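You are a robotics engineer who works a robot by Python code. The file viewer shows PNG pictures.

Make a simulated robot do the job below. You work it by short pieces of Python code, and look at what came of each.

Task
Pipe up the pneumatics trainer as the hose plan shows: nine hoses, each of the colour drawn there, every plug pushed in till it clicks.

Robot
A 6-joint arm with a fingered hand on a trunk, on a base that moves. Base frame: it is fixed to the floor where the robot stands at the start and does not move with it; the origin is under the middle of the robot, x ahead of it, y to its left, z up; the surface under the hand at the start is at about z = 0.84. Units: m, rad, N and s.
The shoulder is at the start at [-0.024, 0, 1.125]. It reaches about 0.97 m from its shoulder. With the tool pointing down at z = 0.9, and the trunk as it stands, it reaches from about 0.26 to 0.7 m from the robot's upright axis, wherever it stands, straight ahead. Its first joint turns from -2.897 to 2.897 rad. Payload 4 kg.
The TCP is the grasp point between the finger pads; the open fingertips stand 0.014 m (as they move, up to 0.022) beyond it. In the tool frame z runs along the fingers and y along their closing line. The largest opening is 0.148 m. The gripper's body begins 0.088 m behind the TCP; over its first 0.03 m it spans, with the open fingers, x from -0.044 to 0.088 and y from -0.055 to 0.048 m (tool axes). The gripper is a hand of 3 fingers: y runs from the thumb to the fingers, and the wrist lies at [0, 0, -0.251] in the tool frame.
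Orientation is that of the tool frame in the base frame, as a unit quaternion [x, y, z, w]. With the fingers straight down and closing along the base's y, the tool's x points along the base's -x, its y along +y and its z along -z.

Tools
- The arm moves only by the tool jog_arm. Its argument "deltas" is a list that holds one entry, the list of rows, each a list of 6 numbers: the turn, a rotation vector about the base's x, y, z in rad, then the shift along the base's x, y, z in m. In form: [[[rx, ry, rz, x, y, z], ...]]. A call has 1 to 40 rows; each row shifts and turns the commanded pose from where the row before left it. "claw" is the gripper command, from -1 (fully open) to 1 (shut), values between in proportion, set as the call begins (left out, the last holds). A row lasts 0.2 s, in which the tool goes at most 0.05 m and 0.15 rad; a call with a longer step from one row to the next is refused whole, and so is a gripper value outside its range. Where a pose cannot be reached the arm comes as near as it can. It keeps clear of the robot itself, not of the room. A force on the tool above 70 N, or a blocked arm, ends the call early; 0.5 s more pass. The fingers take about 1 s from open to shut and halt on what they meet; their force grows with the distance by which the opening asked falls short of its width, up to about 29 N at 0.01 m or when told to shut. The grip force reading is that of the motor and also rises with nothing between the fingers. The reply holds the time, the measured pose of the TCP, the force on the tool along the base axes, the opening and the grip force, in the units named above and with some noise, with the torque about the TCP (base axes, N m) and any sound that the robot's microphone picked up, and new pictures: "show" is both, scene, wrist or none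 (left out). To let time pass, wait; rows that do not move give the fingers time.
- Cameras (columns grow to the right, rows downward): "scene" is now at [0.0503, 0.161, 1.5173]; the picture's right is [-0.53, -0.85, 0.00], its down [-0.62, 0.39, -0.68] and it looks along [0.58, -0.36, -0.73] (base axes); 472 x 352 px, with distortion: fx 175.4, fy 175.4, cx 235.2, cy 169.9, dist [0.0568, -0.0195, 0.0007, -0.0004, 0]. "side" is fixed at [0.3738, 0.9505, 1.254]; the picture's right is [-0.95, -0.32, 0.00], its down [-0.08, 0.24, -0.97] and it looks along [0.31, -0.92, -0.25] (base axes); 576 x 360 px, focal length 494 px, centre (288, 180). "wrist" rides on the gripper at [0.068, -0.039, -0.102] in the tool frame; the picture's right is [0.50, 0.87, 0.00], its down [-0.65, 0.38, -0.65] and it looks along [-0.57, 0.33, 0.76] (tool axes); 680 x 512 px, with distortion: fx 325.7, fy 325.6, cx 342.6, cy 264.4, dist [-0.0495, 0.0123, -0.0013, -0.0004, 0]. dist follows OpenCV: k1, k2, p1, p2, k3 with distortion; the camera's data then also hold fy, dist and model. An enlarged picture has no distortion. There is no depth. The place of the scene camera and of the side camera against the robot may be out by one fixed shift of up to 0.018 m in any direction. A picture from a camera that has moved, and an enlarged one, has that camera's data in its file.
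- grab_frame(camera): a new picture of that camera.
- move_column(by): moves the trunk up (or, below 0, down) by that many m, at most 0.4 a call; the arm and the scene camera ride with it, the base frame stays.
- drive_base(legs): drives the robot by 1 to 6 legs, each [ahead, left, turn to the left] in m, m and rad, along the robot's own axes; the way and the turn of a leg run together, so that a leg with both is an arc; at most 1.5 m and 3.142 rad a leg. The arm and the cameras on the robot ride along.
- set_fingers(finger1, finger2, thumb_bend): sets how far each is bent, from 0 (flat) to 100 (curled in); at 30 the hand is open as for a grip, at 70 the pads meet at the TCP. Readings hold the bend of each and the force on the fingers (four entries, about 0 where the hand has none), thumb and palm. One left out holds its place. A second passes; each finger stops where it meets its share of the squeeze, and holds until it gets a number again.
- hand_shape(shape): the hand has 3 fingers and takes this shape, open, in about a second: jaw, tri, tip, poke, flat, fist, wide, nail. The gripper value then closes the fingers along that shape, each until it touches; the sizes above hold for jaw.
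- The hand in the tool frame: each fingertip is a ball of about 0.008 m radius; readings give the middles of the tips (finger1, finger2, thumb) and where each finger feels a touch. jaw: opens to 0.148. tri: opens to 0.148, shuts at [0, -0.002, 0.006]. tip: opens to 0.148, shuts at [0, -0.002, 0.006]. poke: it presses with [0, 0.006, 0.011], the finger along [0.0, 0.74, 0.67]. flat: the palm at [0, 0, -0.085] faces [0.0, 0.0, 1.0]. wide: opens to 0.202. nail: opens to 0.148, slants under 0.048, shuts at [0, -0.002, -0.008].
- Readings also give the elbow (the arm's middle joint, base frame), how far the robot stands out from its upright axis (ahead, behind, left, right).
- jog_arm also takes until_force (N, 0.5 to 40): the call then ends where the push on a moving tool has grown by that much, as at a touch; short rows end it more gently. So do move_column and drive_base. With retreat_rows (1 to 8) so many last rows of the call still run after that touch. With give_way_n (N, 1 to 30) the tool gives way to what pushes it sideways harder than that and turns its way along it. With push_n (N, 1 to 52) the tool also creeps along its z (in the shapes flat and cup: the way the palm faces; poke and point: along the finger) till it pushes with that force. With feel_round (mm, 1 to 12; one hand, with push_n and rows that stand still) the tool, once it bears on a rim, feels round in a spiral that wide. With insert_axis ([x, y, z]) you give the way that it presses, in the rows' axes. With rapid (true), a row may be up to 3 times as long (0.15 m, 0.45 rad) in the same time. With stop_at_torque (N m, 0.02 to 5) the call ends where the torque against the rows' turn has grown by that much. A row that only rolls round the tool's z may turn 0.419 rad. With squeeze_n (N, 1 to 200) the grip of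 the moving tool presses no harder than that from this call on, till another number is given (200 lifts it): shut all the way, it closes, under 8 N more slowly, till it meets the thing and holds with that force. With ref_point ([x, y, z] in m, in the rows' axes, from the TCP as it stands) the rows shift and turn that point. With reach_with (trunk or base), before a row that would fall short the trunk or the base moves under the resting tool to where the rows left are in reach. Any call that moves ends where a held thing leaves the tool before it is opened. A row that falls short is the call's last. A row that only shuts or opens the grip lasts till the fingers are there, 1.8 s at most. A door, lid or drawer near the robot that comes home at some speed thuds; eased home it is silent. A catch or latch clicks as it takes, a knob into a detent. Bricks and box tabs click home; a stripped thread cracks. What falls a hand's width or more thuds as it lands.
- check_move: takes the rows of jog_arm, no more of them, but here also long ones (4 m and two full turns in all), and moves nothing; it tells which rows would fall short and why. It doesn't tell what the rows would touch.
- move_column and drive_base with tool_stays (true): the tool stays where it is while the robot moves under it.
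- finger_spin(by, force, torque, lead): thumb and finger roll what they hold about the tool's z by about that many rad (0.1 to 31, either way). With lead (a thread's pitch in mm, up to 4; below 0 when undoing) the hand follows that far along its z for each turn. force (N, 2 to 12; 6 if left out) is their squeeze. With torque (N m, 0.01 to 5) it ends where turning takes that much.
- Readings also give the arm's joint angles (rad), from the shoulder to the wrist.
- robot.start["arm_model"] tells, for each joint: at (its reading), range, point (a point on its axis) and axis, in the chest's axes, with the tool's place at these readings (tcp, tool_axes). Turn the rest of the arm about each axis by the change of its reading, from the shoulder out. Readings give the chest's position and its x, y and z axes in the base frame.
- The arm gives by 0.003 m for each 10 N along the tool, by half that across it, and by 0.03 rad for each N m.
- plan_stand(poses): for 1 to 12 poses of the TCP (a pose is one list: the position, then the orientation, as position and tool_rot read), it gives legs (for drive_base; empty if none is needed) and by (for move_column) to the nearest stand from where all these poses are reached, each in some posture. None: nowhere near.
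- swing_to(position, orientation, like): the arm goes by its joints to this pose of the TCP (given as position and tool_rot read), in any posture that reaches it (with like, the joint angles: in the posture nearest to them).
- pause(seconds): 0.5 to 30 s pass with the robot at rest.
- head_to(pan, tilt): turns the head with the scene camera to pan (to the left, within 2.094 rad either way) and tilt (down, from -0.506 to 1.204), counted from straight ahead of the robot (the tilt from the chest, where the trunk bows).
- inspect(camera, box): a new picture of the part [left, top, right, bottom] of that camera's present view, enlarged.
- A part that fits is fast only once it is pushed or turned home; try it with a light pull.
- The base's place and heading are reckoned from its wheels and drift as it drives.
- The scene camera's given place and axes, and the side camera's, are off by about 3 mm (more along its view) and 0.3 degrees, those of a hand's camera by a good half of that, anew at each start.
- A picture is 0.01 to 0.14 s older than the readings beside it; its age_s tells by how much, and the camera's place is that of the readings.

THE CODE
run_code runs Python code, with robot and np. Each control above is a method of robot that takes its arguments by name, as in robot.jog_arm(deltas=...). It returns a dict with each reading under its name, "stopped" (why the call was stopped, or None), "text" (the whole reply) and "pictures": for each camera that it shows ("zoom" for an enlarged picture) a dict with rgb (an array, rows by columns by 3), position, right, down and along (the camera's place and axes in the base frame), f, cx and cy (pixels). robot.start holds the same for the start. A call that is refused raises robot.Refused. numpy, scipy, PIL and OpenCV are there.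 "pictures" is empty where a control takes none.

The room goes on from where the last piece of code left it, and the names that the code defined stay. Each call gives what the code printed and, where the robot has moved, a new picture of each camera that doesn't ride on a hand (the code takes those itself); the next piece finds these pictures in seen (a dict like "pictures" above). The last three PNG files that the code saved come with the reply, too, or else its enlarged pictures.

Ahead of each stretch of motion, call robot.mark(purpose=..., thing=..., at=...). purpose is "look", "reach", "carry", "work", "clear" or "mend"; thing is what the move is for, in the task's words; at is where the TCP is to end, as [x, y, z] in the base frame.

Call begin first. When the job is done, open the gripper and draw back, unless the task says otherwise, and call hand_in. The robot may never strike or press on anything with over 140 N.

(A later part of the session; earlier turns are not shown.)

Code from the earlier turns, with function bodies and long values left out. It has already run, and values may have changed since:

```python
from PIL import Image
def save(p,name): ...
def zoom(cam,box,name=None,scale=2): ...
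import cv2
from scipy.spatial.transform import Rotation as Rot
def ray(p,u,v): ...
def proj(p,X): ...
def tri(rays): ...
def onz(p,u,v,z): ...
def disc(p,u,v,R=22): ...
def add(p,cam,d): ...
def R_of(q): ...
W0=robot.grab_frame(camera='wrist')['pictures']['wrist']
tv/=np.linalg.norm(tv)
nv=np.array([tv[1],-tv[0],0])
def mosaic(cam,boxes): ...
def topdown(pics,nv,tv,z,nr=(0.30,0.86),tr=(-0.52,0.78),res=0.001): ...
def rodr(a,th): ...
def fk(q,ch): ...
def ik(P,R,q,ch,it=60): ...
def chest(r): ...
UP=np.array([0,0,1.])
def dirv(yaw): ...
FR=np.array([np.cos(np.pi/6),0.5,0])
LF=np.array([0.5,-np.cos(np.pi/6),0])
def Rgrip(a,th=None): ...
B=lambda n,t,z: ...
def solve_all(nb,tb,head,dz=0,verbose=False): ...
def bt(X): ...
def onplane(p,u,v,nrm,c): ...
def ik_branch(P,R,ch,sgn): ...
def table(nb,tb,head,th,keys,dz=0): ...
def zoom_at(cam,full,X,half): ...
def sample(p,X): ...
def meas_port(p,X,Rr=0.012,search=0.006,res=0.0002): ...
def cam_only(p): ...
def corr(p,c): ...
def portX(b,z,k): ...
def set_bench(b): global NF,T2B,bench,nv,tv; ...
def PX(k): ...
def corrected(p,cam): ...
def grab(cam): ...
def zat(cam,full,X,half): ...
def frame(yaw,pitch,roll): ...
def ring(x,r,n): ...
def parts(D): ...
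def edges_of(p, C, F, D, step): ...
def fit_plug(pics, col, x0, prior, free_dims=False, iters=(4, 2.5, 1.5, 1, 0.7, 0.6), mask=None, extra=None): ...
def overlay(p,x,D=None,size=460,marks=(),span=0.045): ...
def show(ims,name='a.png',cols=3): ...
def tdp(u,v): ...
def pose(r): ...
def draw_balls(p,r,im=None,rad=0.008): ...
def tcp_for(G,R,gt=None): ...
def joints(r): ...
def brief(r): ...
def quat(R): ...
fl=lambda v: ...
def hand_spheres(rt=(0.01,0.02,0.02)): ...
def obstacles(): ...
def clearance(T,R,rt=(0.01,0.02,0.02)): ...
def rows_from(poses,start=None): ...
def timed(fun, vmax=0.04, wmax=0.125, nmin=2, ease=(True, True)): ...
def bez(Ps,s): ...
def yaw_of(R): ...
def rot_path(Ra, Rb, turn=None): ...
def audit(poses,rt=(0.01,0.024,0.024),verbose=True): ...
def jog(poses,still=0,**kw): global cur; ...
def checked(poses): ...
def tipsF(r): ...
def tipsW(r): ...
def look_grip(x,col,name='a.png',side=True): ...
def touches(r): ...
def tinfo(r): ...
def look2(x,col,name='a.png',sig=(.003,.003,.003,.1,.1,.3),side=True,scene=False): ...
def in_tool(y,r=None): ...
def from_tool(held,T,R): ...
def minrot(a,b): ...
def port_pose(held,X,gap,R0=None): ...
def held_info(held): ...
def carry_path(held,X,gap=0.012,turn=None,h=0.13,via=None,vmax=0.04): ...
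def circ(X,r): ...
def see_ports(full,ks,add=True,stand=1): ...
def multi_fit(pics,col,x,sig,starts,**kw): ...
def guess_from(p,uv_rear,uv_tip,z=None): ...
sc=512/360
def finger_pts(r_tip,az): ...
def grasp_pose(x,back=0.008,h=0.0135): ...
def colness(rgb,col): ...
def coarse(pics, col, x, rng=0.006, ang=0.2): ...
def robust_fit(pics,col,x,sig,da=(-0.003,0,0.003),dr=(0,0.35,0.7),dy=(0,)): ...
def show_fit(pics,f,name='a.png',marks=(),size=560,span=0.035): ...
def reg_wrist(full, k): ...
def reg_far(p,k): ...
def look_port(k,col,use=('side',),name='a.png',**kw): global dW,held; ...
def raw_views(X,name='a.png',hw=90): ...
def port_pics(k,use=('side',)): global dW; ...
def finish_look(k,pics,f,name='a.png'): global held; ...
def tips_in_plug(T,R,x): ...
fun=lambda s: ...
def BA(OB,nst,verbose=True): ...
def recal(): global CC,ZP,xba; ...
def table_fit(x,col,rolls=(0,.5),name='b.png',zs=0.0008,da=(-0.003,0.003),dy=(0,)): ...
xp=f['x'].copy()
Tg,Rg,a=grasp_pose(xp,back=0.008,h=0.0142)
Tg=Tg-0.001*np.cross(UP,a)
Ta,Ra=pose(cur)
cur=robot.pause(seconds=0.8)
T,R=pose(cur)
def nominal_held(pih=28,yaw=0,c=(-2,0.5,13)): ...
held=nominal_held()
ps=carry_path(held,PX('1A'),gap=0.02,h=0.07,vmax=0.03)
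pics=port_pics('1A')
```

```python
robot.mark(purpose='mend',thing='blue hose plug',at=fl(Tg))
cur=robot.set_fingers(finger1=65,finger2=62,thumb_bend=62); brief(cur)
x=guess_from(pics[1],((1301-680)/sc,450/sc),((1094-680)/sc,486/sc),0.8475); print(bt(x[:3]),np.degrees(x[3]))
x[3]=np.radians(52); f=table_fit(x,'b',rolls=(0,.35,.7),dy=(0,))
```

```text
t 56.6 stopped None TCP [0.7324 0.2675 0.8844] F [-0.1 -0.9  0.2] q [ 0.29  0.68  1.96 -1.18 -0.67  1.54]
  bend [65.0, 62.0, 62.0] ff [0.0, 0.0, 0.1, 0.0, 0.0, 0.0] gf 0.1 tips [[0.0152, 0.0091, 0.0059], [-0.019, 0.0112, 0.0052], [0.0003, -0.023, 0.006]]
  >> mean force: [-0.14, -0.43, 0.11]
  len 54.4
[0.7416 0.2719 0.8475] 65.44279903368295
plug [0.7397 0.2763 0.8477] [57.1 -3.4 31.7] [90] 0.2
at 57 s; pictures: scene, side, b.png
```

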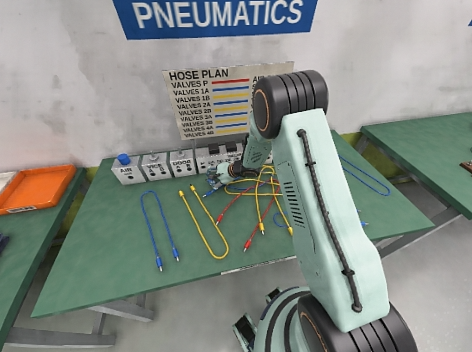

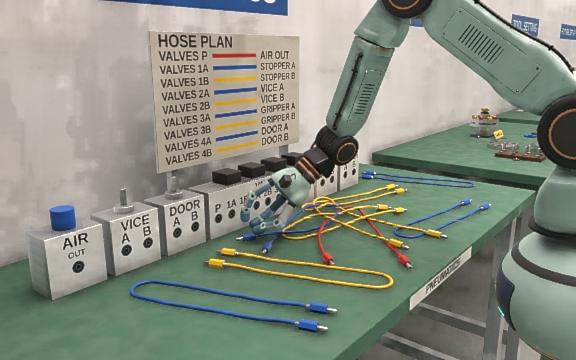

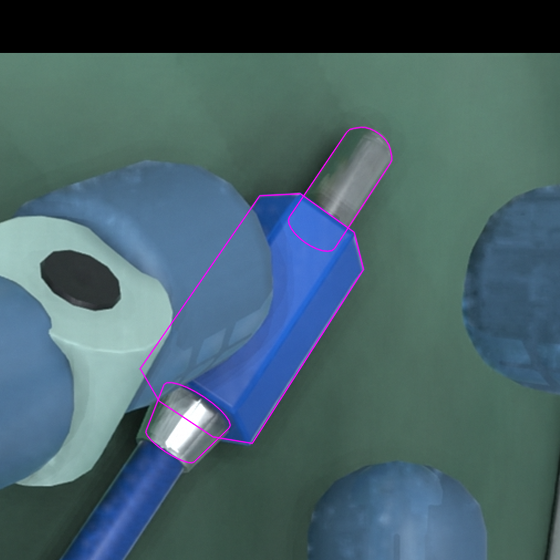

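```python
xp=f['x'].copy(); Tg,Rg,a=grasp_pose(xp,back=0.009,h=0.0130); Ta,Ra=pose(cur); rp=rot_path(Ra,Rg)
jog(timed(lambda s:(bez([Ta,Tg+0.012*UP,Tg],s),rp(s)),vmax=0.014,nmin=3)); tinfo(cur); print(tips_in_plug(*pose(cur),xp).round(1))
cur=robot.set_fingers(finger1=69,finger2=70,thumb_bend=67); brief(cur); print(tipsF(cur).round(1)); tinfo(cur); print(tips_in_plug(*pose(cur),xp).round(1))
T,R=pose(cur); pics=raw_views(T+R@[0,0,0.018],hw=100)
```

```text
t 57.8 stopped None TCP [0.7338 0.2714 0.8638] F [ 0.   0.2 -0.4] q [ 0.31  0.75  1.87 -1.33 -0.7   1.59]
  bend [65.0, 62.0, 62.0] ff [0.1, 0.0, 0.1, 0.0, 0.1, 0.1] gf 0.0 tips [[0.0152, 0.0091, 0.0059], [-0.0187, 0.0122, 0.0054], [0.0003, -0.023, 0.006]]
  >> joints allow a turn about the tool's z of: [1.396, -4.538]
  miss mm [-1.7  1.6  0.5] mrad [1.9 2.9 3.1]
[[  8.9   2.   25.3]
 [-10.  -17.6   4.9]
 [-10.5  22.4   3.8]]
t 59.1 stopped None TCP [0.7339 0.2715 0.8641] F [-0.4  0.2  0.4] q [ 0.31  0.75  1.87 -1.33 -0.7   1.59]
  bend [69.0, 64.0, 67.0] ff [0.0, 5.3, 0.1, 0.0, 5.2, 0.1] gf 5.5 tips [[0.0086, 0.0053, 0.0064], [-0.0113, 0.01, 0.0096], [-0.0004, -0.0129, 0.0052]]
  >> mean force: [0.18, -0.16, 0.31]
  >> touch: [-, [-0.0102, 0.0043, 0.0095], [-0.0028, -0.0072, 0.007]]
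[[ 10.1  -0.3   6.4]
 [ -4.8 -14.3   9.6]
 [ -6.8  11.    5.2]]
  touch f2 [-6.7 -8.8  9.5] h 12.7
  touch th [-6.   4.8  7. ] h 15.0
[[  4.3   2.   19.6]
 [ -3.2 -12.    6.4]
 [ -7.9  13.3   7.9]]
at 60 s; pictures: scene, side, a.png
```

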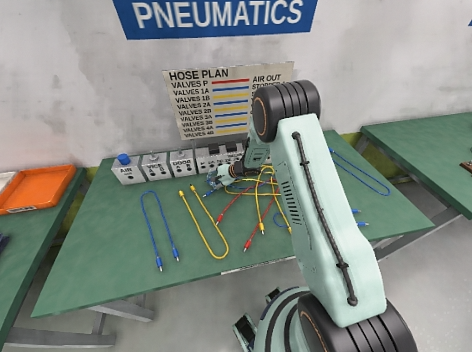

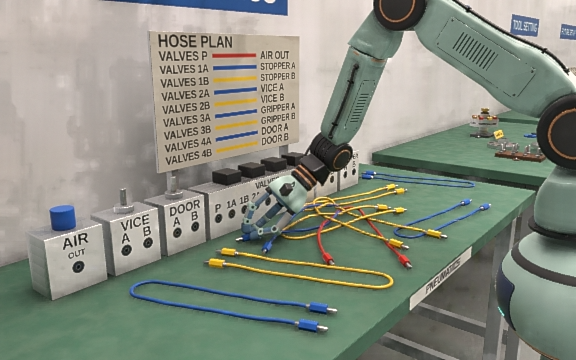

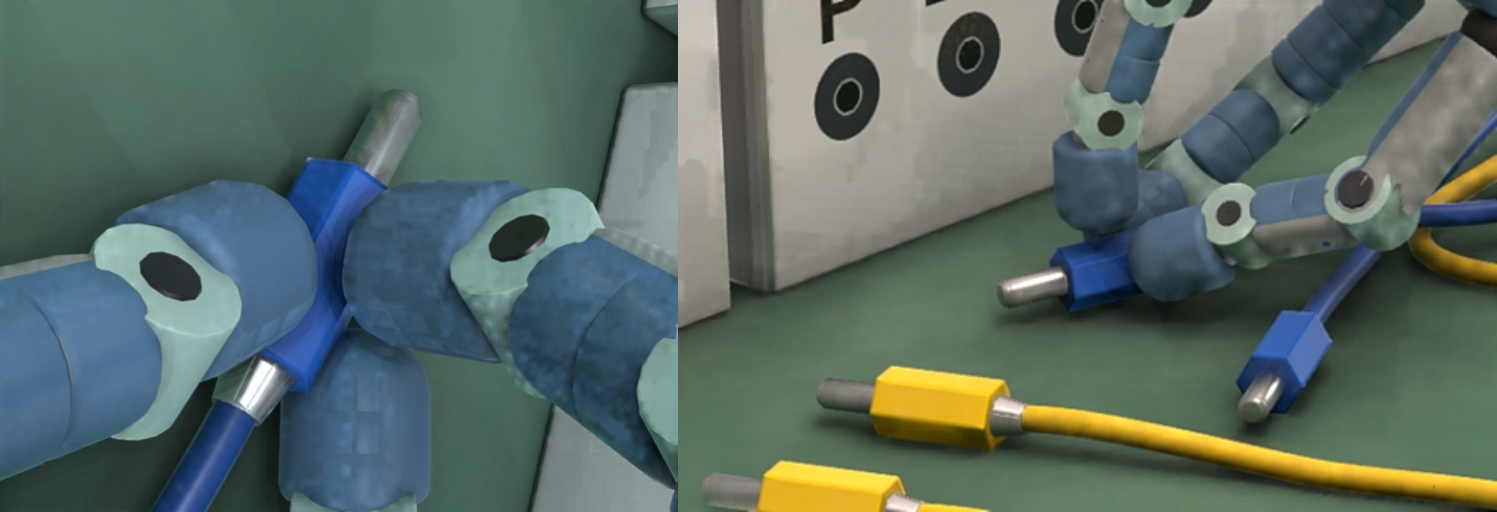

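```python
held=nominal_held(34,8,(-3,-1,14))
ps=carry_path(held,PX('1A'),gap=0.018,h=0.07,vmax=0.03); au=audit(ps,(0.01,0.014,0.014))
robot.mark(purpose='carry',thing='blue hose plug to VALVES 1A',at=fl(ps[-1][0]))
jog(ps); tinfo(cur); print(tipsF(cur).round(1))
pics=port_pics('1A'); show([cv2.resize(p['rgb'],(int(p['rgb'].shape[1]*512/p['rgb'].shape[0]),512)) for p in pics],'a.png')
```

```text
audit {'n': 13.0, 'err': 0.0, 'lim': 0.356, 'j5': 0.637, 'dq': 0.233, 'box': 0.037, 'table': 0.018} q_end [-0.11  0.68  2.03  0.77 -0.75  0.8 ]
t 60.9 stopped stopped in row 3: the held thing left the tool; the commanded pose is now the measured one TCP [0.7324 0.2691 0.8892] F [ 0.4 -0.8 -0.1] q [ 0.3   0.68  1.93 -1.28 -0.69  1.61]
  bend [69.0, 70.0, 67.0] ff [0.1, 0.1, 0.0, 0.1, 0.0, 0.1] gf 0.1 tips [[0.0086, 0.0053, 0.0064], [-0.0068, 0.0029, 0.0073], [-0.0004, -0.0129, 0.0052]]
  >> joints allow a turn about the tool's z of: [1.396, -4.538]
  >> stopped in row 3: the held thing left the tool; the commanded pose is now the measured one
  miss mm [-16.4   7.   -6.1] mrad [ -53.4  126.5 1084.2]
[[10.1 -0.3  6.4]
 [-4.4 -5.9  7.3]
 [-6.8 11.   5.2]]
  wrist reg [-0.4 -0.1 -0.3] [('DB', np.float64(11.01), 72), ('P', np.float64(10.97), 60), ('1B', np.float64(10.97), 72)]
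   side reg [-0.   0.  -0.2] 3
at 61 s; pictures: scene, side, a.png
```

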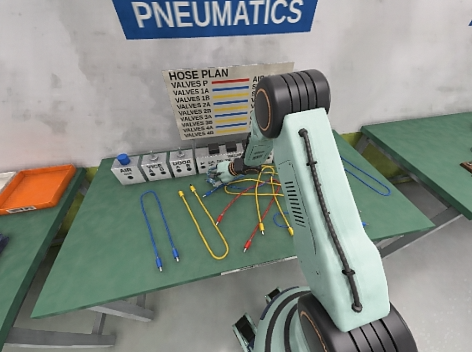

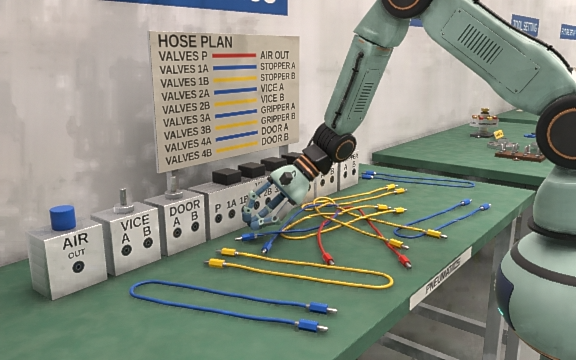

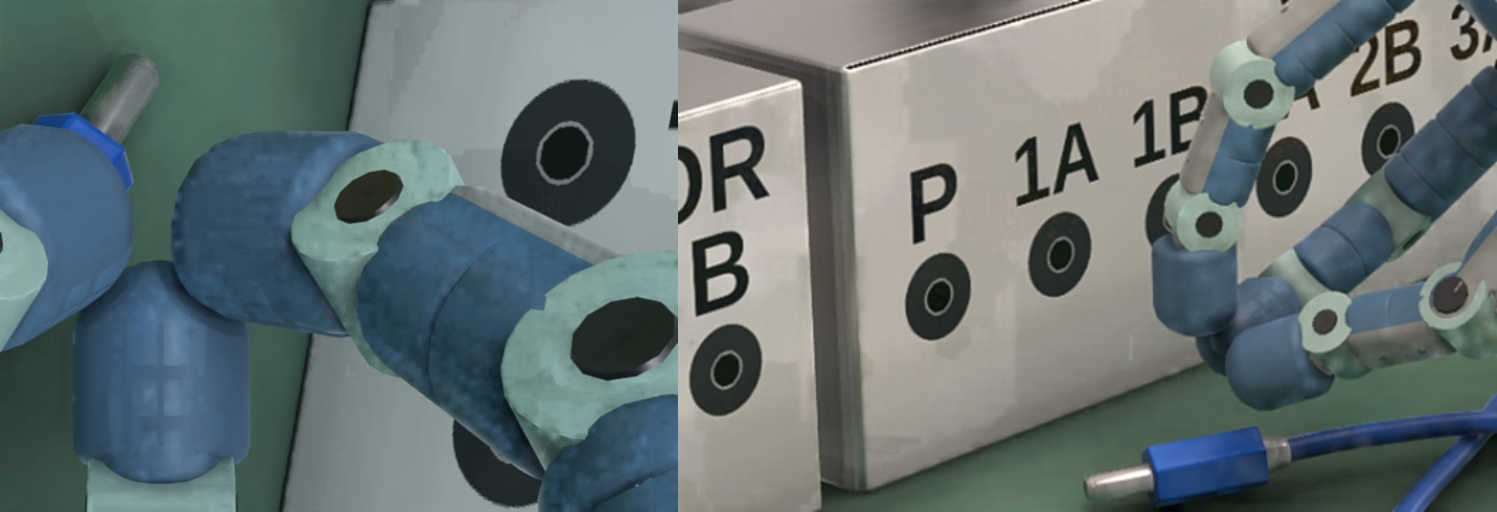

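```python
robot.mark(purpose='mend',thing='blue hose plug',at=fl(Tg))
Ta,Ra=pose(cur); Tl=Tg+0.018*UP-0.02*a
jog([(0.5*(Ta+Tl),Ra),(Tl,Ra)],still=2,claw=0.64,squeeze_n=200); print(tipsF(cur).round(1))
x=xp.copy(); f=table_fit(x,'b',rolls=(0,.35,.7),dy=(0,))
```

```text
t 61.8 stopped None TCP [0.7231 0.2524 0.8809] F [-0.2  0.2  0.1] q [ 0.34  0.69  1.96 -1.28 -0.71  1.56]
  bend [63.0, 63.0, 63.0] ff [0.0, 0.0, 0.1, 0.1, 0.0, 0.0] gf 0.0 tips [[0.0178, 0.0109, 0.006], [-0.0179, 0.0108, 0.0061], [-0.0005, -0.0209, 0.0057]]
  >> mean force: [-0.51, -0.33, -0.25]
  >> joints allow a turn about the tool's z of: [1.396, -4.538]
  miss mm [-1.6 -0.7 -0.4] mrad [-0.8 -2.2  0.1]
[[ 20.9  -0.5   6. ]
 [-10.1 -18.3   6.1]
 [-10.9  17.8   5.7]]
plug [0.7418 0.2771 0.847 ] [59.7 -3.7 30.9] [114] 0.22
at 62 s; pictures: scene, side, b.png
```

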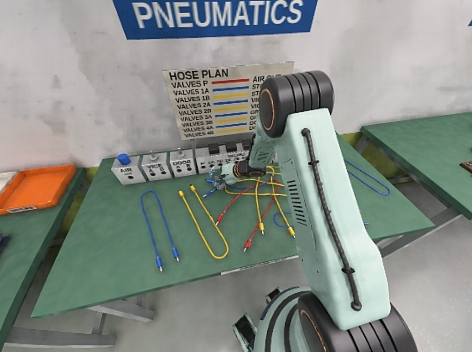

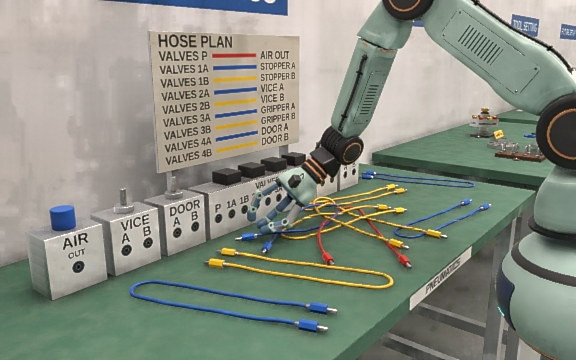

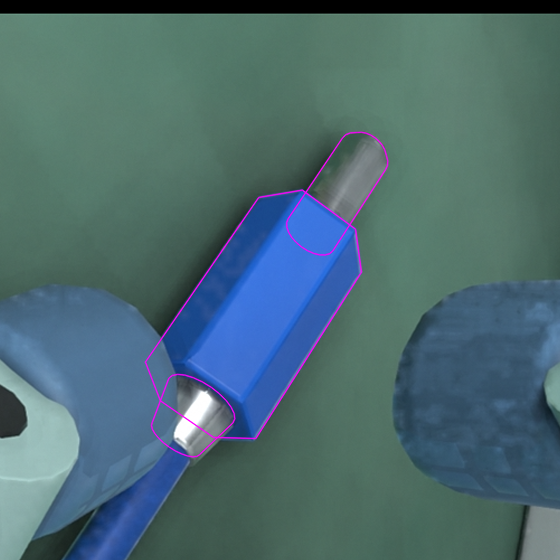

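```python
xp=f['x'].copy(); Tg,Rg,a=grasp_pose(xp,back=0.009,h=0.0105); Ta,Ra=pose(cur); rp=rot_path(Ra,Rg)
jog(timed(lambda s:(bez([Ta,Tg+0.014*UP,Tg],s),rp(s)),vmax=0.014,nmin=3)); tinfo(cur); print(tips_in_plug(*pose(cur),xp).round(1))
jog([],still=5,claw=0.86); tinfo(cur); print(tipsF(cur).round(1),cur['finger_gap']); print(tips_in_plug(*pose(cur),xp).round(1))
T,R=pose(cur); pics=raw_views(T+R@[0,0,0.018],hw=100)
```

```text
t 63.0 stopped None TCP [0.7376 0.271  0.8616] F [ 0.4 -0.2  0.2] q [ 0.32  0.77  1.84 -1.39 -0.72  1.61]
  bend [63.0, 63.0, 63.0] ff [0.0, 0.0, 0.0, 0.1, 0.8, 0.0] gf 0.0 tips [[0.0178, 0.0109, 0.006], [-0.0181, 0.0096, 0.0058], [-0.0005, -0.0209, 0.0057]]
  >> touch: [-, -, [-0.0051, -0.0221, 0.0154]]
  >> joints allow a turn about the tool's z of: [1.396, -4.538]
  miss mm [-0.2  0.6  0.8] mrad [ 4.6 -3.1 -5.7]
  touch th [-15.5  16.6  15.4] h -0.2
[[ 11.   -0.2  26.2]
 [-10.4 -16.9   2.7]
 [-10.3  18.3   2.7]]
t 64.9 stopped None TCP [0.7375 0.2707 0.8614] F [-0.2 -1.1  1.1] q [ 0.32  0.77  1.84 -1.38 -0.72  1.61]
  bend [72.0, 67.0, 66.0] ff [2.8, 8.2, 0.0, 0.0, 8.6, 0.0] gf 10.1 tips [[0.006, 0.0034, 0.0016], [-0.0123, 0.0084, 0.0051], [0.0, -0.0136, 0.0053]]
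  >> mean force: [-0.09, -0.05, 0.66]
  >> touch: [[0.0036, 0.0019, 0.0092], [-0.009, 0.0031, 0.0053], [-0.0029, -0.0088, 0.005]]
  >> joints allow a turn about the tool's z of: [1.396, -4.538]
  touch f1 [4.1 0.2 9.2] h 18.3
  touch f2 [-6.2 -7.2  5.3] h 13.2
  touch th [-6.9  6.2  5. ] h 12.9
[[  6.9   0.1   1.6]
 [ -6.5 -13.4   5.1]
 [ -6.8  11.8   5.3]] 0.0152
[[ -1.9   0.5  18.5]
 [ -8.2 -13.    6.2]
 [ -8.2  12.2   5.8]]
at 65 s; pictures: scene, side, a.png
```

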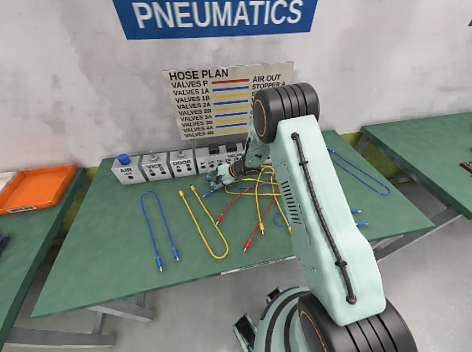

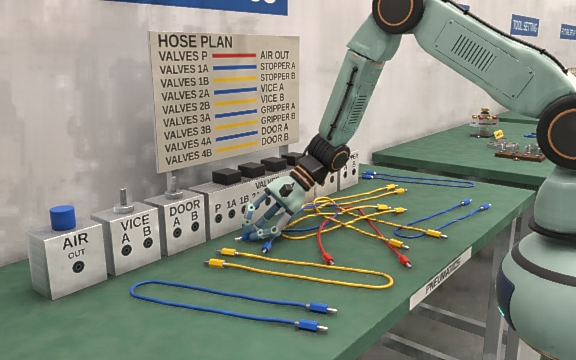

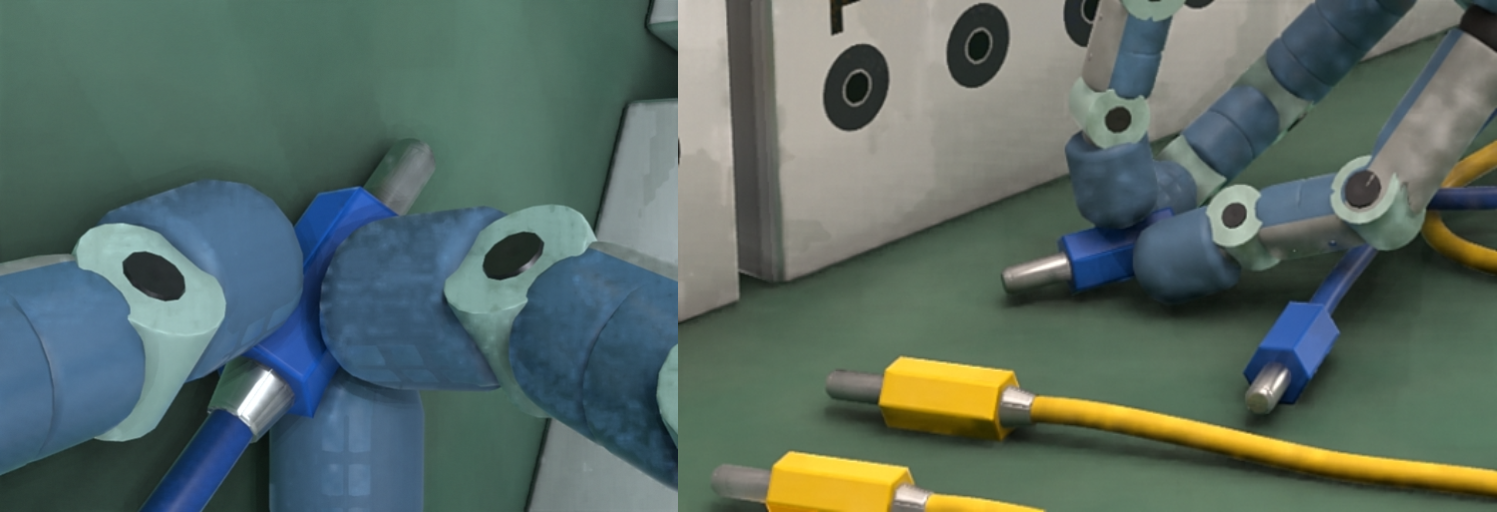

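```python
held=nominal_held(26,2,(-3,0,12))
ps=carry_path(held,PX('1A'),gap=0.018,h=0.07,vmax=0.03); au=audit(ps,(0.01,0.014,0.014))
robot.mark(purpose='carry',thing='blue hose plug to VALVES 1A',at=fl(ps[-1][0]))
jog(ps); tinfo(cur); print(tipsF(cur).round(1))
pics=port_pics('1A'); show([cv2.resize(p['rgb'],(int(p['rgb'].shape[1]*512/p['rgb'].shape[0]),512)) for p in pics],'a.png')
```

```text
audit {'n': 12.0, 'err': 0.0, 'lim': 0.33, 'j5': 0.7, 'dq': 0.238, 'box': 0.037, 'table': 0.016} q_end [-0.08  0.74  2.09  0.53 -0.97  0.94]
t 67.9 stopped None TCP [0.7497 0.2594 0.8909] F [-0.3 -1.2 -0.1] q [-0.08  0.74  2.09  0.53 -0.96  0.93]
  bend [72.0, 67.0, 66.0] ff [3.0, 15.7, 0.0, 0.1, 14.4, 0.1] gf 13.8 tips [[0.0049, 0.0023, 0.0018], [-0.0135, 0.0079, 0.0058], [-0.0002, -0.0132, 0.0043]]
  >> touch: [[0.0011, 0.001, 0.0079], [-0.01, 0.0024, 0.0048], [-0.0033, -0.0084, 0.0046]]
  >> joints allow a turn about the tool's z of: [1.92, -3.84]
  miss mm [ 0.7 -0.7 -2. ] mrad [-8.5  6.5  1.7]
  touch f1 [ 1.5 -0.3  7.9] h 48.7
  touch f2 [-7.5 -7.1  4.8] h 42.1
  touch th [-7.1  5.6  4.6] h 42.5
[[  5.4   0.5   1.8]
 [ -7.7 -13.6   5.8]
 [ -6.8  11.3   4.3]]
  wrist reg [ 1.  -0.3 -1. ] [('P', np.float64(11.08), 72), ('1A', np.float64(11.12), 72)]
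   side reg [-0.   0.  -0.2] 2
at 69 s; pictures: scene, side, a.png
```

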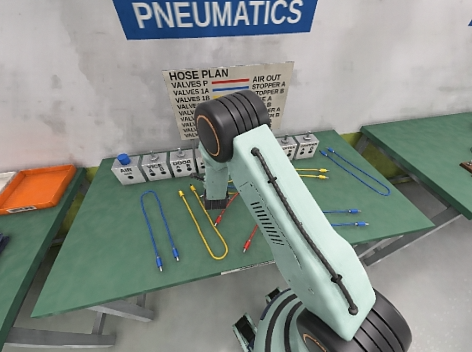

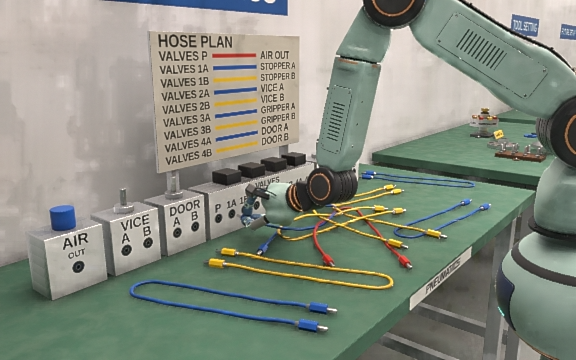

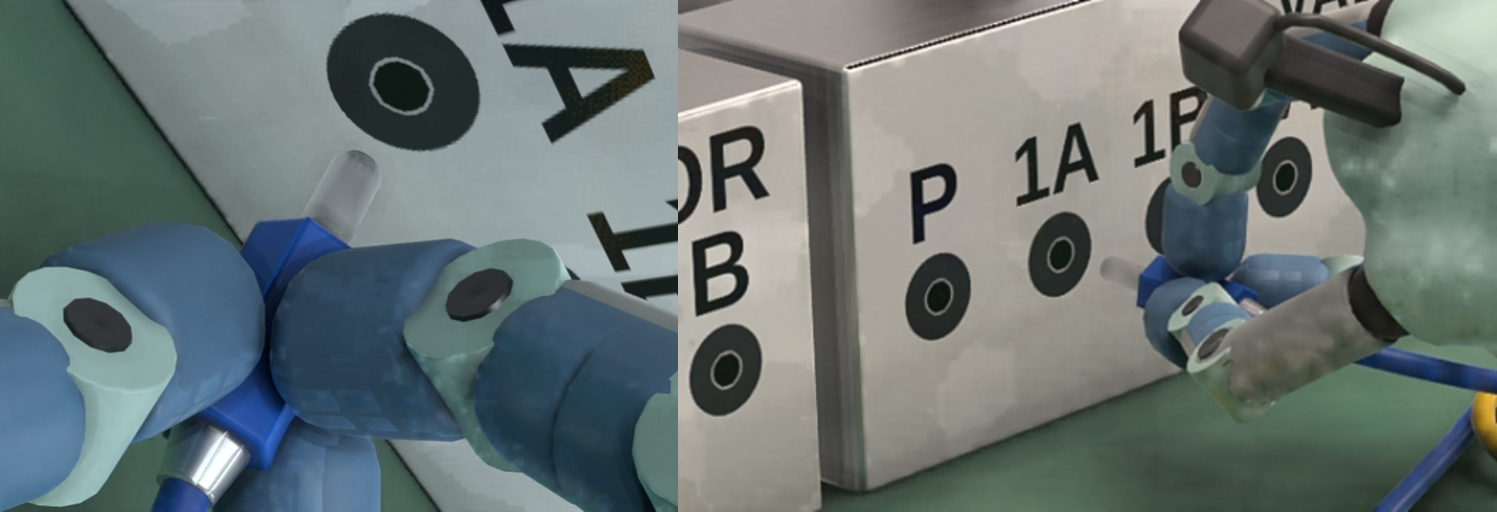

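```python
x=from_tool(held,*pose(cur)); x[:3]+=dW
x=coarse(pics,'b',x); print(bt(x[:3]),np.degrees(x[3:]))
x0=from_tool(held,*pose(cur)); x0[:3]+=dW
f=robust_fit(pics,'b',x0,(.003,.003,.003,.15,.15,.3),da=(-.003,0,.003),dr=(0,)); finish_look('1A',pics,f)
```

```text
[0.7581 0.2611 0.8857] [ 9.2601  9.65   28.4404]
plug [0.7595 0.2582 0.882 ] [ 3.7  6.  42. ] [61, 60] 0.37
  TIP vs port mm [-17.2   0.3   0.2]
held c [-3.2 -0.7 11.4] pitch-in-hand 32.4 yaw 5.6
   f1 touch in plug [-0.4  4.3  4. ] tip [-3.4  9.5  8.1]
   f2 touch in plug [-8.4 -4.1  3.8] tip [-8.4 -9.5  7.7]
   th touch in plug [-7.1  5.4 -4.5] tip [-6.7  9.9 -8. ]
at 69 s; pictures: a.png
```

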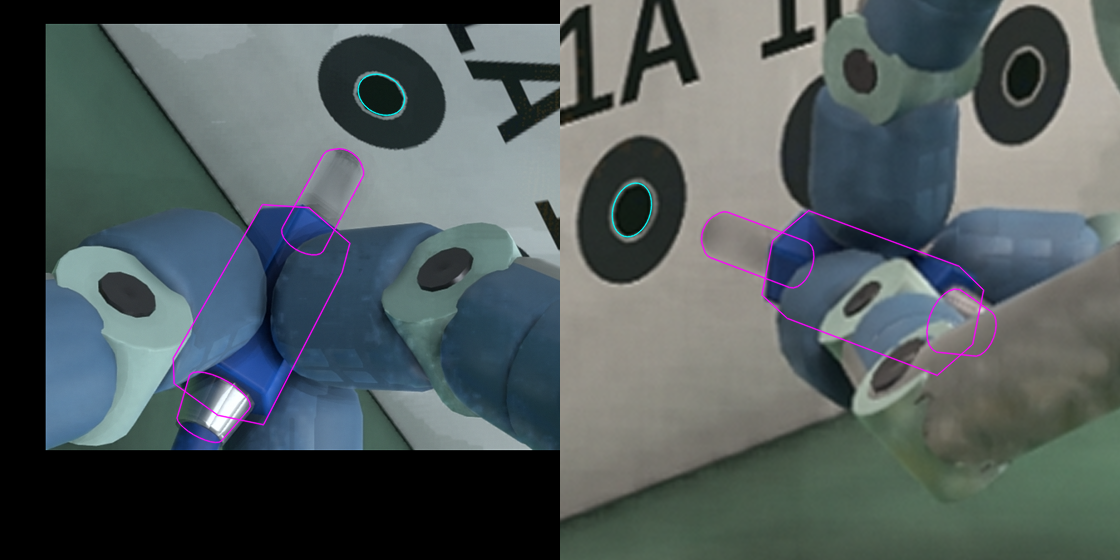

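```python
Ta,Ra=pose(cur); Tb,Rb=port_pose(held,PX('1A')-dW,0.003,Ra); rp=rot_path(Ra,Rb)
tip_t=held[0]+0.030*held[1][:,0]; Pa=Ta+Ra@tip_t; Pb=Tb+Rb@tip_t
robot.mark(purpose='work',thing='blue hose plug into VALVES 1A',at=fl(Tb+0.019*nv))
jog([(Pa+(Pb-Pa)*s-rp(min(1,s*1.2))@tip_t,rp(min(1,s*1.2))) for s in(0.4,0.8,1)]); tinfo(cur)
f,pics=look_port('1A','b',dr=(0,))
```

```text
t 70.5 stopped None TCP [0.7637 0.2606 0.8956] F [-0.7 -2.  -1.4] q [-0.08  0.7   2.    0.69 -0.76  0.8 ]
  bend [72.0, 67.0, 66.0] ff [1.6, 15.2, 0.0, 0.0, 13.3, 0.1] gf 13.3 tips [[0.0061, 0.0032, 0.0021], [-0.0115, 0.0084, 0.0048], [-0.0002, -0.0132, 0.0043]]
  >> touch: [[0.0032, 0.0019, 0.0094], [-0.0107, 0.0039, 0.0041], [-0.0027, -0.0081, 0.005]]
  >> joints allow a turn about the tool's z of: [2.094, -3.665]
  miss mm [-0.9 -1.   0.9] mrad [5.5 0.8 5. ]
  touch f1 [ 3.7 -0.   9.4] h 53.7
  touch f2 [-7.3 -8.7  4.1] h 47.3
  touch th [-6.4  5.7  5. ] h 47.5
  wrist reg [ 1.5 -0.7 -0.6] [('P', np.float64(11.16), 72), ('1A', np.float64(11.21), 65)]
   side reg [-0.   0.  -0.2] 2
plug [0.7757 0.2587 0.8828] [ 6.4  7.4 40. ] [65, 50] 0.38
  TIP vs port mm [-1.2  2.2  1.7]
held c [-4.6 -0.2 15.5] pitch-in-hand 40.1 yaw 11.6
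   f1 touch in plug [0.8 6.8 7.7] tip [-2.7 12.4 12.3]
   f2 touch in plug [-11.9  -1.2   8.1] tip [-11.3  -4.   11.7]
   th touch in plug [-7.8  9.2 -1.1] tip [-7.4 13.6 -4.7]
at 71 s; pictures: scene, side, a.png
```

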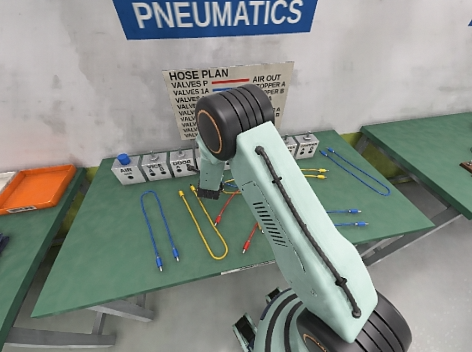

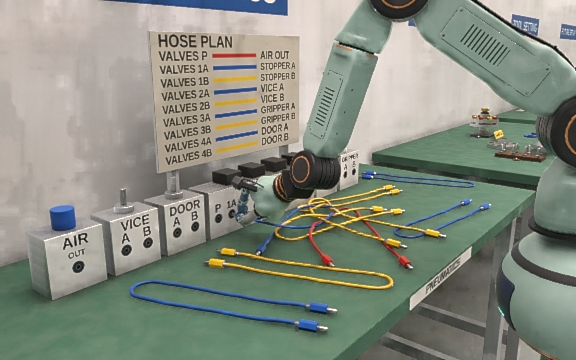

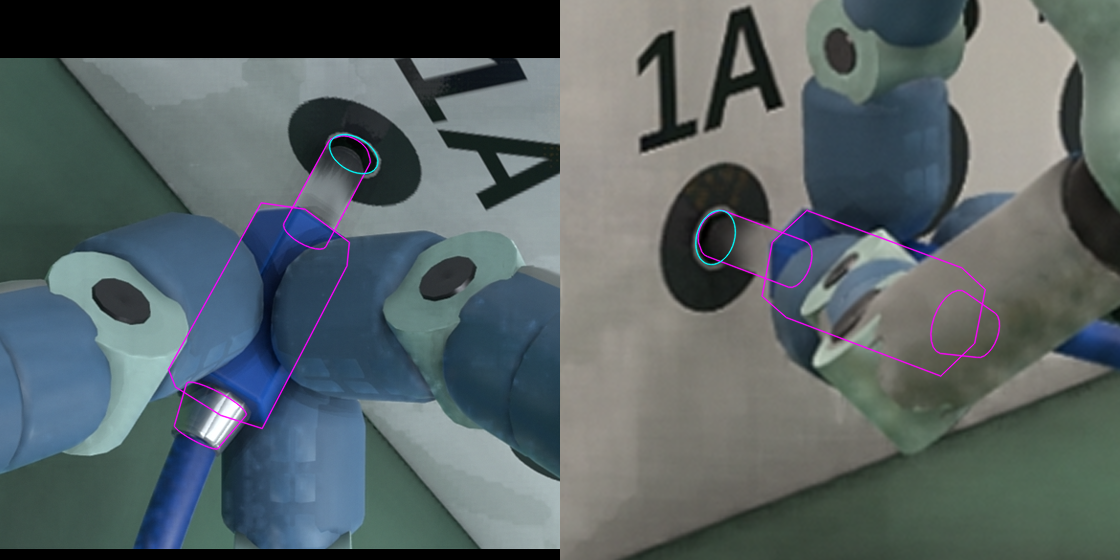

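```python
def edges_of(p,C,F,D,step):
    P_=parts(D); uv={k:proj(p,C+v@F.T) for k,v in P_.items()}; hull={k:cv2.convexHull(u.astype(np.float32),returnPoints=False)[:,0] for k,u in uv.items()}
    cam=F.T@(p['position']-C); out=[]
    front={'stem':cam[0]>D['L']/2,'cone':cam[0]<-D['L']/2}
    poly={k:uv[k][hull[k]].astype(np.float32) for k in uv}
    for k in(('body','stem','cone') if p.get('cam')=='wrist' else('body','stem')):
        h=hull[k]; cen=uv[k].mean(0); acc=0
        for i,j in zip(h,np.roll(h,-1)):
            e=uv[k][j]-uv[k][i]; Ln=np.linalg.norm(e)
            if Ln<1e-6: continue
            nn=np.array([e[1],-e[0]])/Ln
            if nn@(uv[k][i]-cen)<0: nn=-nn
            m=int((Ln+acc)/step); acc=(Ln+acc)-m*step
            for w in (np.arange(m)+.5)/max(m,1):
                pt=tuple(map(float,uv[k][i]+w*e))
                if k=='body' and any(front[o] and cv2.pointPolygonTest(poly[o],pt,True)>-1.5 for o in front): continue
                if k!='body' and not front[k] and cv2.pointPolygonTest(poly['body'],pt,True)>-step: continue
                if k=='cone' and i>=24 and j>=24: continue
                out.append((k,i,j,w,nn))
    return out
def touch_extra(shift,s=0.0005):
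    T,R=pose(cur); tc=touches(cur)
    if tc[1] is None or tc[2] is None: return None
    A=T+R@tc[1]+shift; Bq=T+R@tc[2]+shift; e=(Bq-A)/np.linalg.norm(Bq-A)
    return lambda C,F: np.r_[(F.T@(0.5*(A+Bq)-C))[1:]/s,[(F[:,0]@e)/0.12]]
def robust_fit(pics,col,x,sig,da=(-0.003,0,0.003),dr=(0,0.35,0.7),dy=(0,),dp=(0,),extra=None):
    best=None; a=frame(*x[3:])[:,0]; sig=np.array(sig)
    for d in [np.r_[d*a,yy,pp,r_] for d in da for r_ in dr for yy in dy for pp in dp]:
        f=fit_plug(pics,col,x+d,sig,extra=extra); sc=sum(f['n'])*max(0.02,0.62-f['rms'])
        if best is None or sc>best[0]: best=(sc,f)
    return fit_plug(pics,col,best[1]['x'],sig*1.5,iters=(1.5,1,0.7,0.5),extra=extra)
h0=nominal_held(32.4,5.6,(-3.2,-0.7,11.4)); x0=from_tool(h0,*pose(cur)); x0[:3]+=dW; x0[5]=np.radians(42)
print('by the earlier pose: tip',(bt(x0[:3]+0.03*frame(*x0[3:])[:,0]-PX('1A'))*1e3).round(1),np.degrees(x0[3:]))
show([overlay(p,x0,size=700,span=0.035,marks=[circ(PX('1A'),0.004)]) for p in pics],'b.png')
f=fit_plug(pics,'b',x0,np.array([.001,.001,.001,.03,.03,.2]),iters=(1.5,1,0.7,0.5),extra=touch_extra(dW)); finish_look('1A',pics,f)
Image.fromarray(pics[0]['rgb']).resize((1360,1026),Image.LANCZOS).save('c.png')
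```

```text
by the earlier pose: tip [-3.4 -1.2  1.2] [ 0.2924 -0.0793 42.    ]
plug [0.7735 0.2583 0.8862] [-0.  -2.9 46.1] [44, 31] 0.5
  TIP vs port mm [-2.9 -1.5 -0.3]
held c [-2.9 -0.7 11.9] pitch-in-hand 29.5 yaw 5.3
   f1 touch in plug [1.2 5.4 4.4] tip [-3.6 10.5  8.3]
   f2 touch in plug [-9.7 -5.   5.1] tip [-8.7 -7.3  9. ]
   th touch in plug [-7.1  5.1 -4.9] tip [-7.4  9.1 -9. ]
at 71 s; pictures: b.png, a.png, c.png
```

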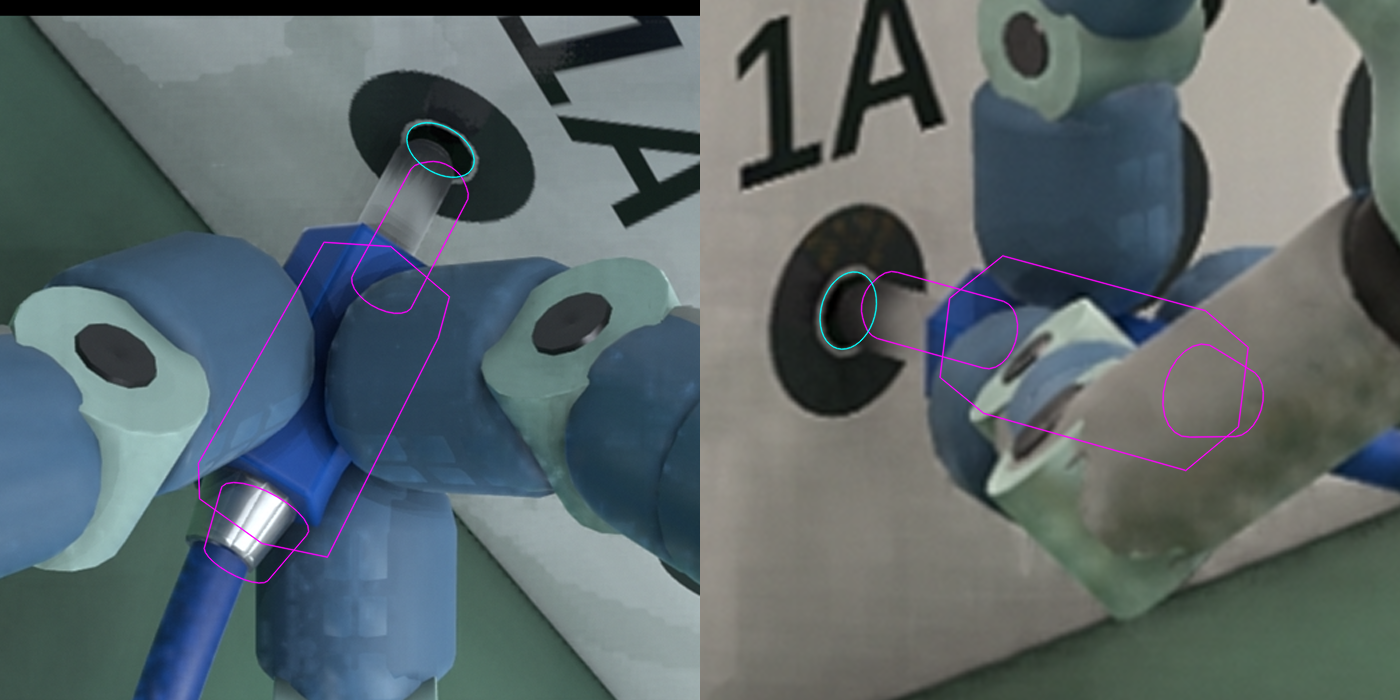

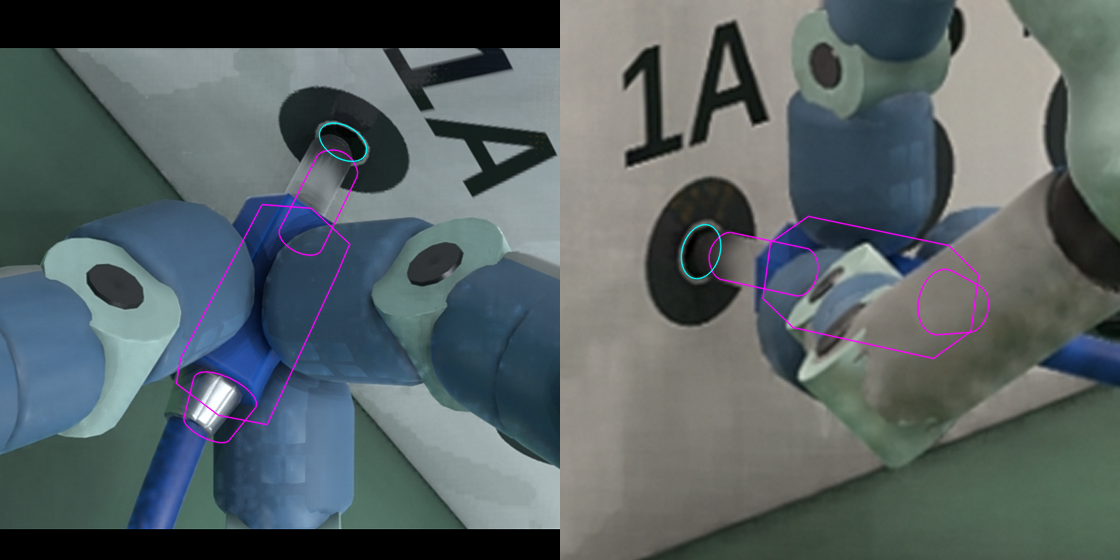

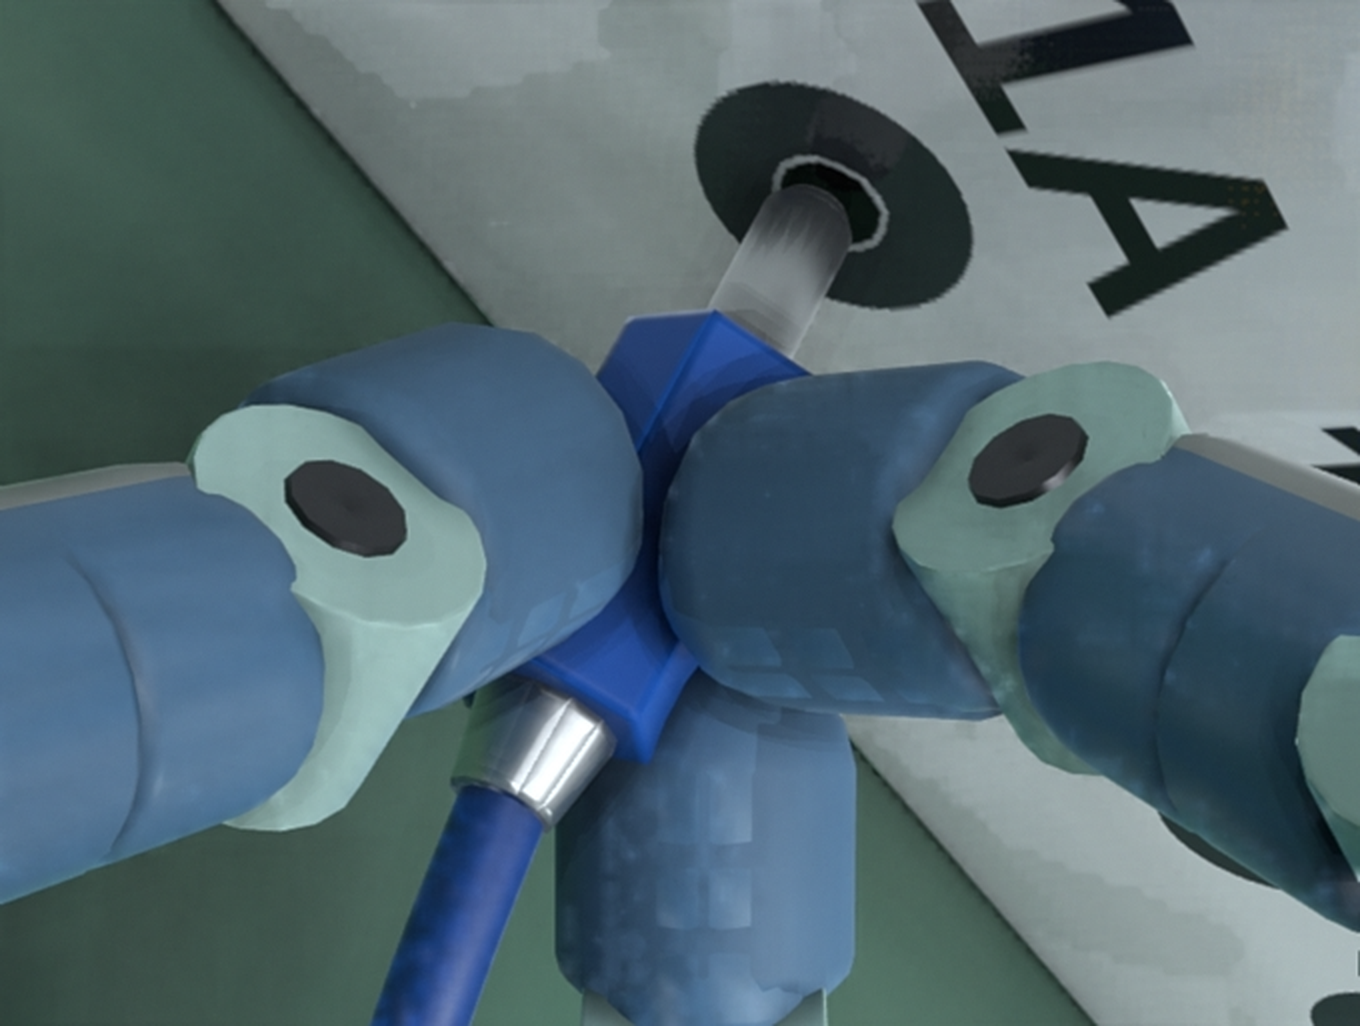

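```python
r=robot.grab_frame(camera='wrist'); print(r.keys()); print(r['text'][:900])
p=r['pictures']['wrist']; T,R=pose(cur); print(R.T@(p['position']-T), R.T@np.c_[p['right'],p['down'],p['along']])
T,R=pose(robot.start); print(R.T@(W0['position']-T), R.T@np.c_[W0['right'],W0['down'],W0['along']])
```

```text
dict_keys(['stopped', 'text', 'taken', 'pictures'])
taken
[ 0.0688 -0.0397 -0.1018] [[ 0.4986 -0.6558 -0.567 ]
 [ 0.8669  0.376   0.3273]
 [-0.0013 -0.6546  0.756 ]]
[ 0.0673 -0.0394 -0.1018] [[ 0.5013 -0.6554 -0.5648]
 [ 0.8653  0.3793  0.3279]
 [-0.0008 -0.6531  0.7573]]
at 71 s; pictures: none, as the robot has not moved
```

```python
al=np.radians(40.8); e_=np.array([np.cos(np.pi/6),-0.5,0])
CAMR=np.c_[[0.5,np.cos(np.pi/6),0],-e_*np.cos(al)+[0,0,-np.sin(al)],-e_*np.sin(al)+[0,0,np.cos(al)]]; CAMP=e_*0.0780+[0,0,-0.1018]
def sync():
    p=robot.grab_frame(camera='wrist')['pictures']['wrist']; M=Rot.from_matrix(np.c_[p['right'],p['down'],p['along']]).as_matrix(); R=M@CAMR.T
    cur['position']=fl(p['position']-R@CAMP); cur['tool_rot']=quat(R); return corrected(p,'wrist')
T0_,R0_=pose(cur); Wc=sync(); T,R=pose(cur); print(bt(T-T0_)*1e3,Rot.from_matrix(R@R0_.T).as_rotvec()*1e3)
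x0=from_tool(h0,T,R); x0[:3]+=dW; x0[5]=np.radians(42)
print('by the earlier pose: tip',(bt(x0[:3]+0.03*frame(*x0[3:])[:,0]-PX('1A'))*1e3).round(1),np.degrees(x0[3:]))
f=fit_plug(pics,'b',x0,np.array([.002,.002,.002,.05,.05,.2]),iters=(2.5,1.5,1,0.7,0.5),extra=touch_extra(dW)); finish_look('1A',pics,f)
```

```text
[0.3454 1.1222 0.6306] [ 0.1306 -0.5236 -2.6821]
by the earlier pose: tip [-3.1 -0.2  1.8] [ 0.1388 -0.0538 42.    ]
plug [0.7731 0.2609 0.8859] [ 1.6  0.7 45.9] [93, 42] 0.4
  TIP vs port mm [-3.4  2.   1.3]
held c [-4.2  0.7 11.5] pitch-in-hand 33.2 yaw 7.1
   f1 touch in plug [2.4 4.9 6.1] tip [-1.9 10.3 10.1]
   f2 touch in plug [-9.1 -4.7  7. ] tip [-8.2 -7.1 10.9]
   th touch in plug [-6.   5.2 -3. ] tip [-6.1  9.2 -7.1]
at 71 s; pictures: a.png
```

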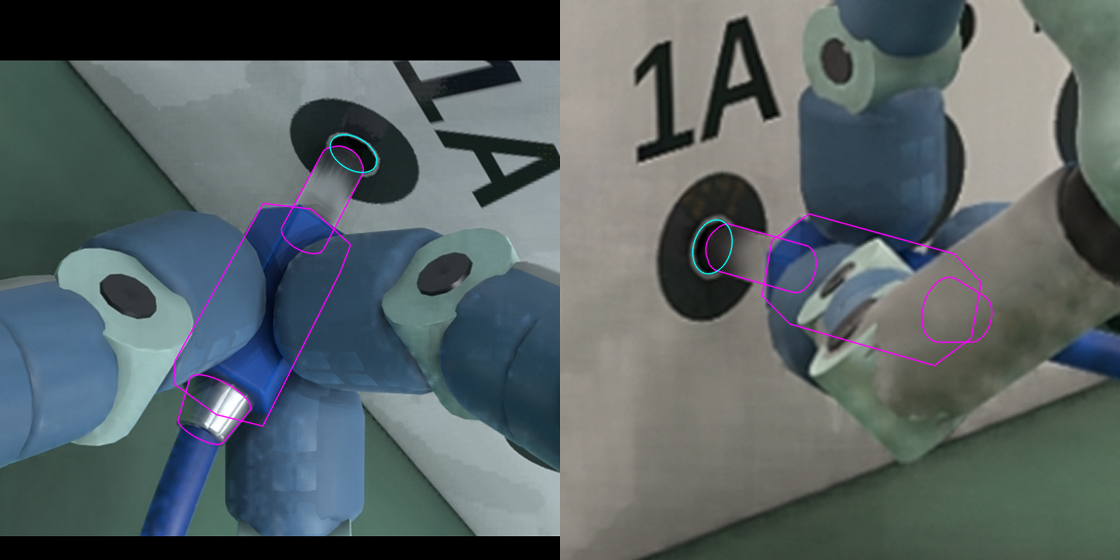

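```python
def jogd(ds,still=0,**kw):
    global cur
    rows=[fl(np.r_[0,0,0,d[0]*nv+d[1]*tv+d[2]*UP]*1e-3) for d in ds]+[[0.]*6]*still
    T0=pose(cur)[0]; cur=robot.jog_arm(deltas=[rows],**kw); brief(cur); tinfo(cur); sync(); print('  moved',(bt(pose(cur)[0]-T0)*1e3).round(1))
jogd([(1,-1.6,-0.9)]+[(2,0,0)]*10,until_force=8)
pics=port_pics('1A'); show([cv2.resize(p['rgb'],(int(p['rgb'].shape[1]*600/p['rgb'].shape[0]),600)) for p in pics],'a.png')
```

```text
t 73.8 stopped stopped in row 11: the force on the tool changed by as much as was asked; the commanded pose now lies on the row's line, as far along as the tool got TCP [0.7796 0.2608 0.8962] F [-2.5 -0.2  0.6] q [-0.07  0.72  1.96  0.69 -0.74  0.78]
  bend [73.0, 67.0, 66.0] ff [3.5, 13.1, 0.1, 0.0, 12.6, 0.0] gf 13.9 tips [[0.0049, 0.0023, 0.0011], [-0.012, 0.0071, 0.0052], [0.0006, -0.0134, 0.0047]]
  >> touch: [[0.0021, 0.0008, 0.0088], [-0.0102, 0.0032, 0.0043], [-0.0014, -0.009, 0.0046]]
  >> joints allow a turn about the tool's z of: [2.094, -3.665]
  >> stopped in row 11: the force on the tool changed by as much as was asked; the commanded pose now lies on the row's line, as far along as the tool got
  touch f1 [2.2 0.4 8.8] h 53.3
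  touch f2 [-7.2 -7.9  4.3] h 47.8
  touch th [-5.7  7.1  4.6] h 48.9
  moved [15.1 -1.2  0.3]
  wrist reg [ 0.1 -0.9 -0.8] [('P', np.float64(11.02), 72), ('1A', np.float64(11.02), 42)]
   side reg [-0.   0.  -0.2] 2
at 74 s; pictures: scene, side, a.png
```

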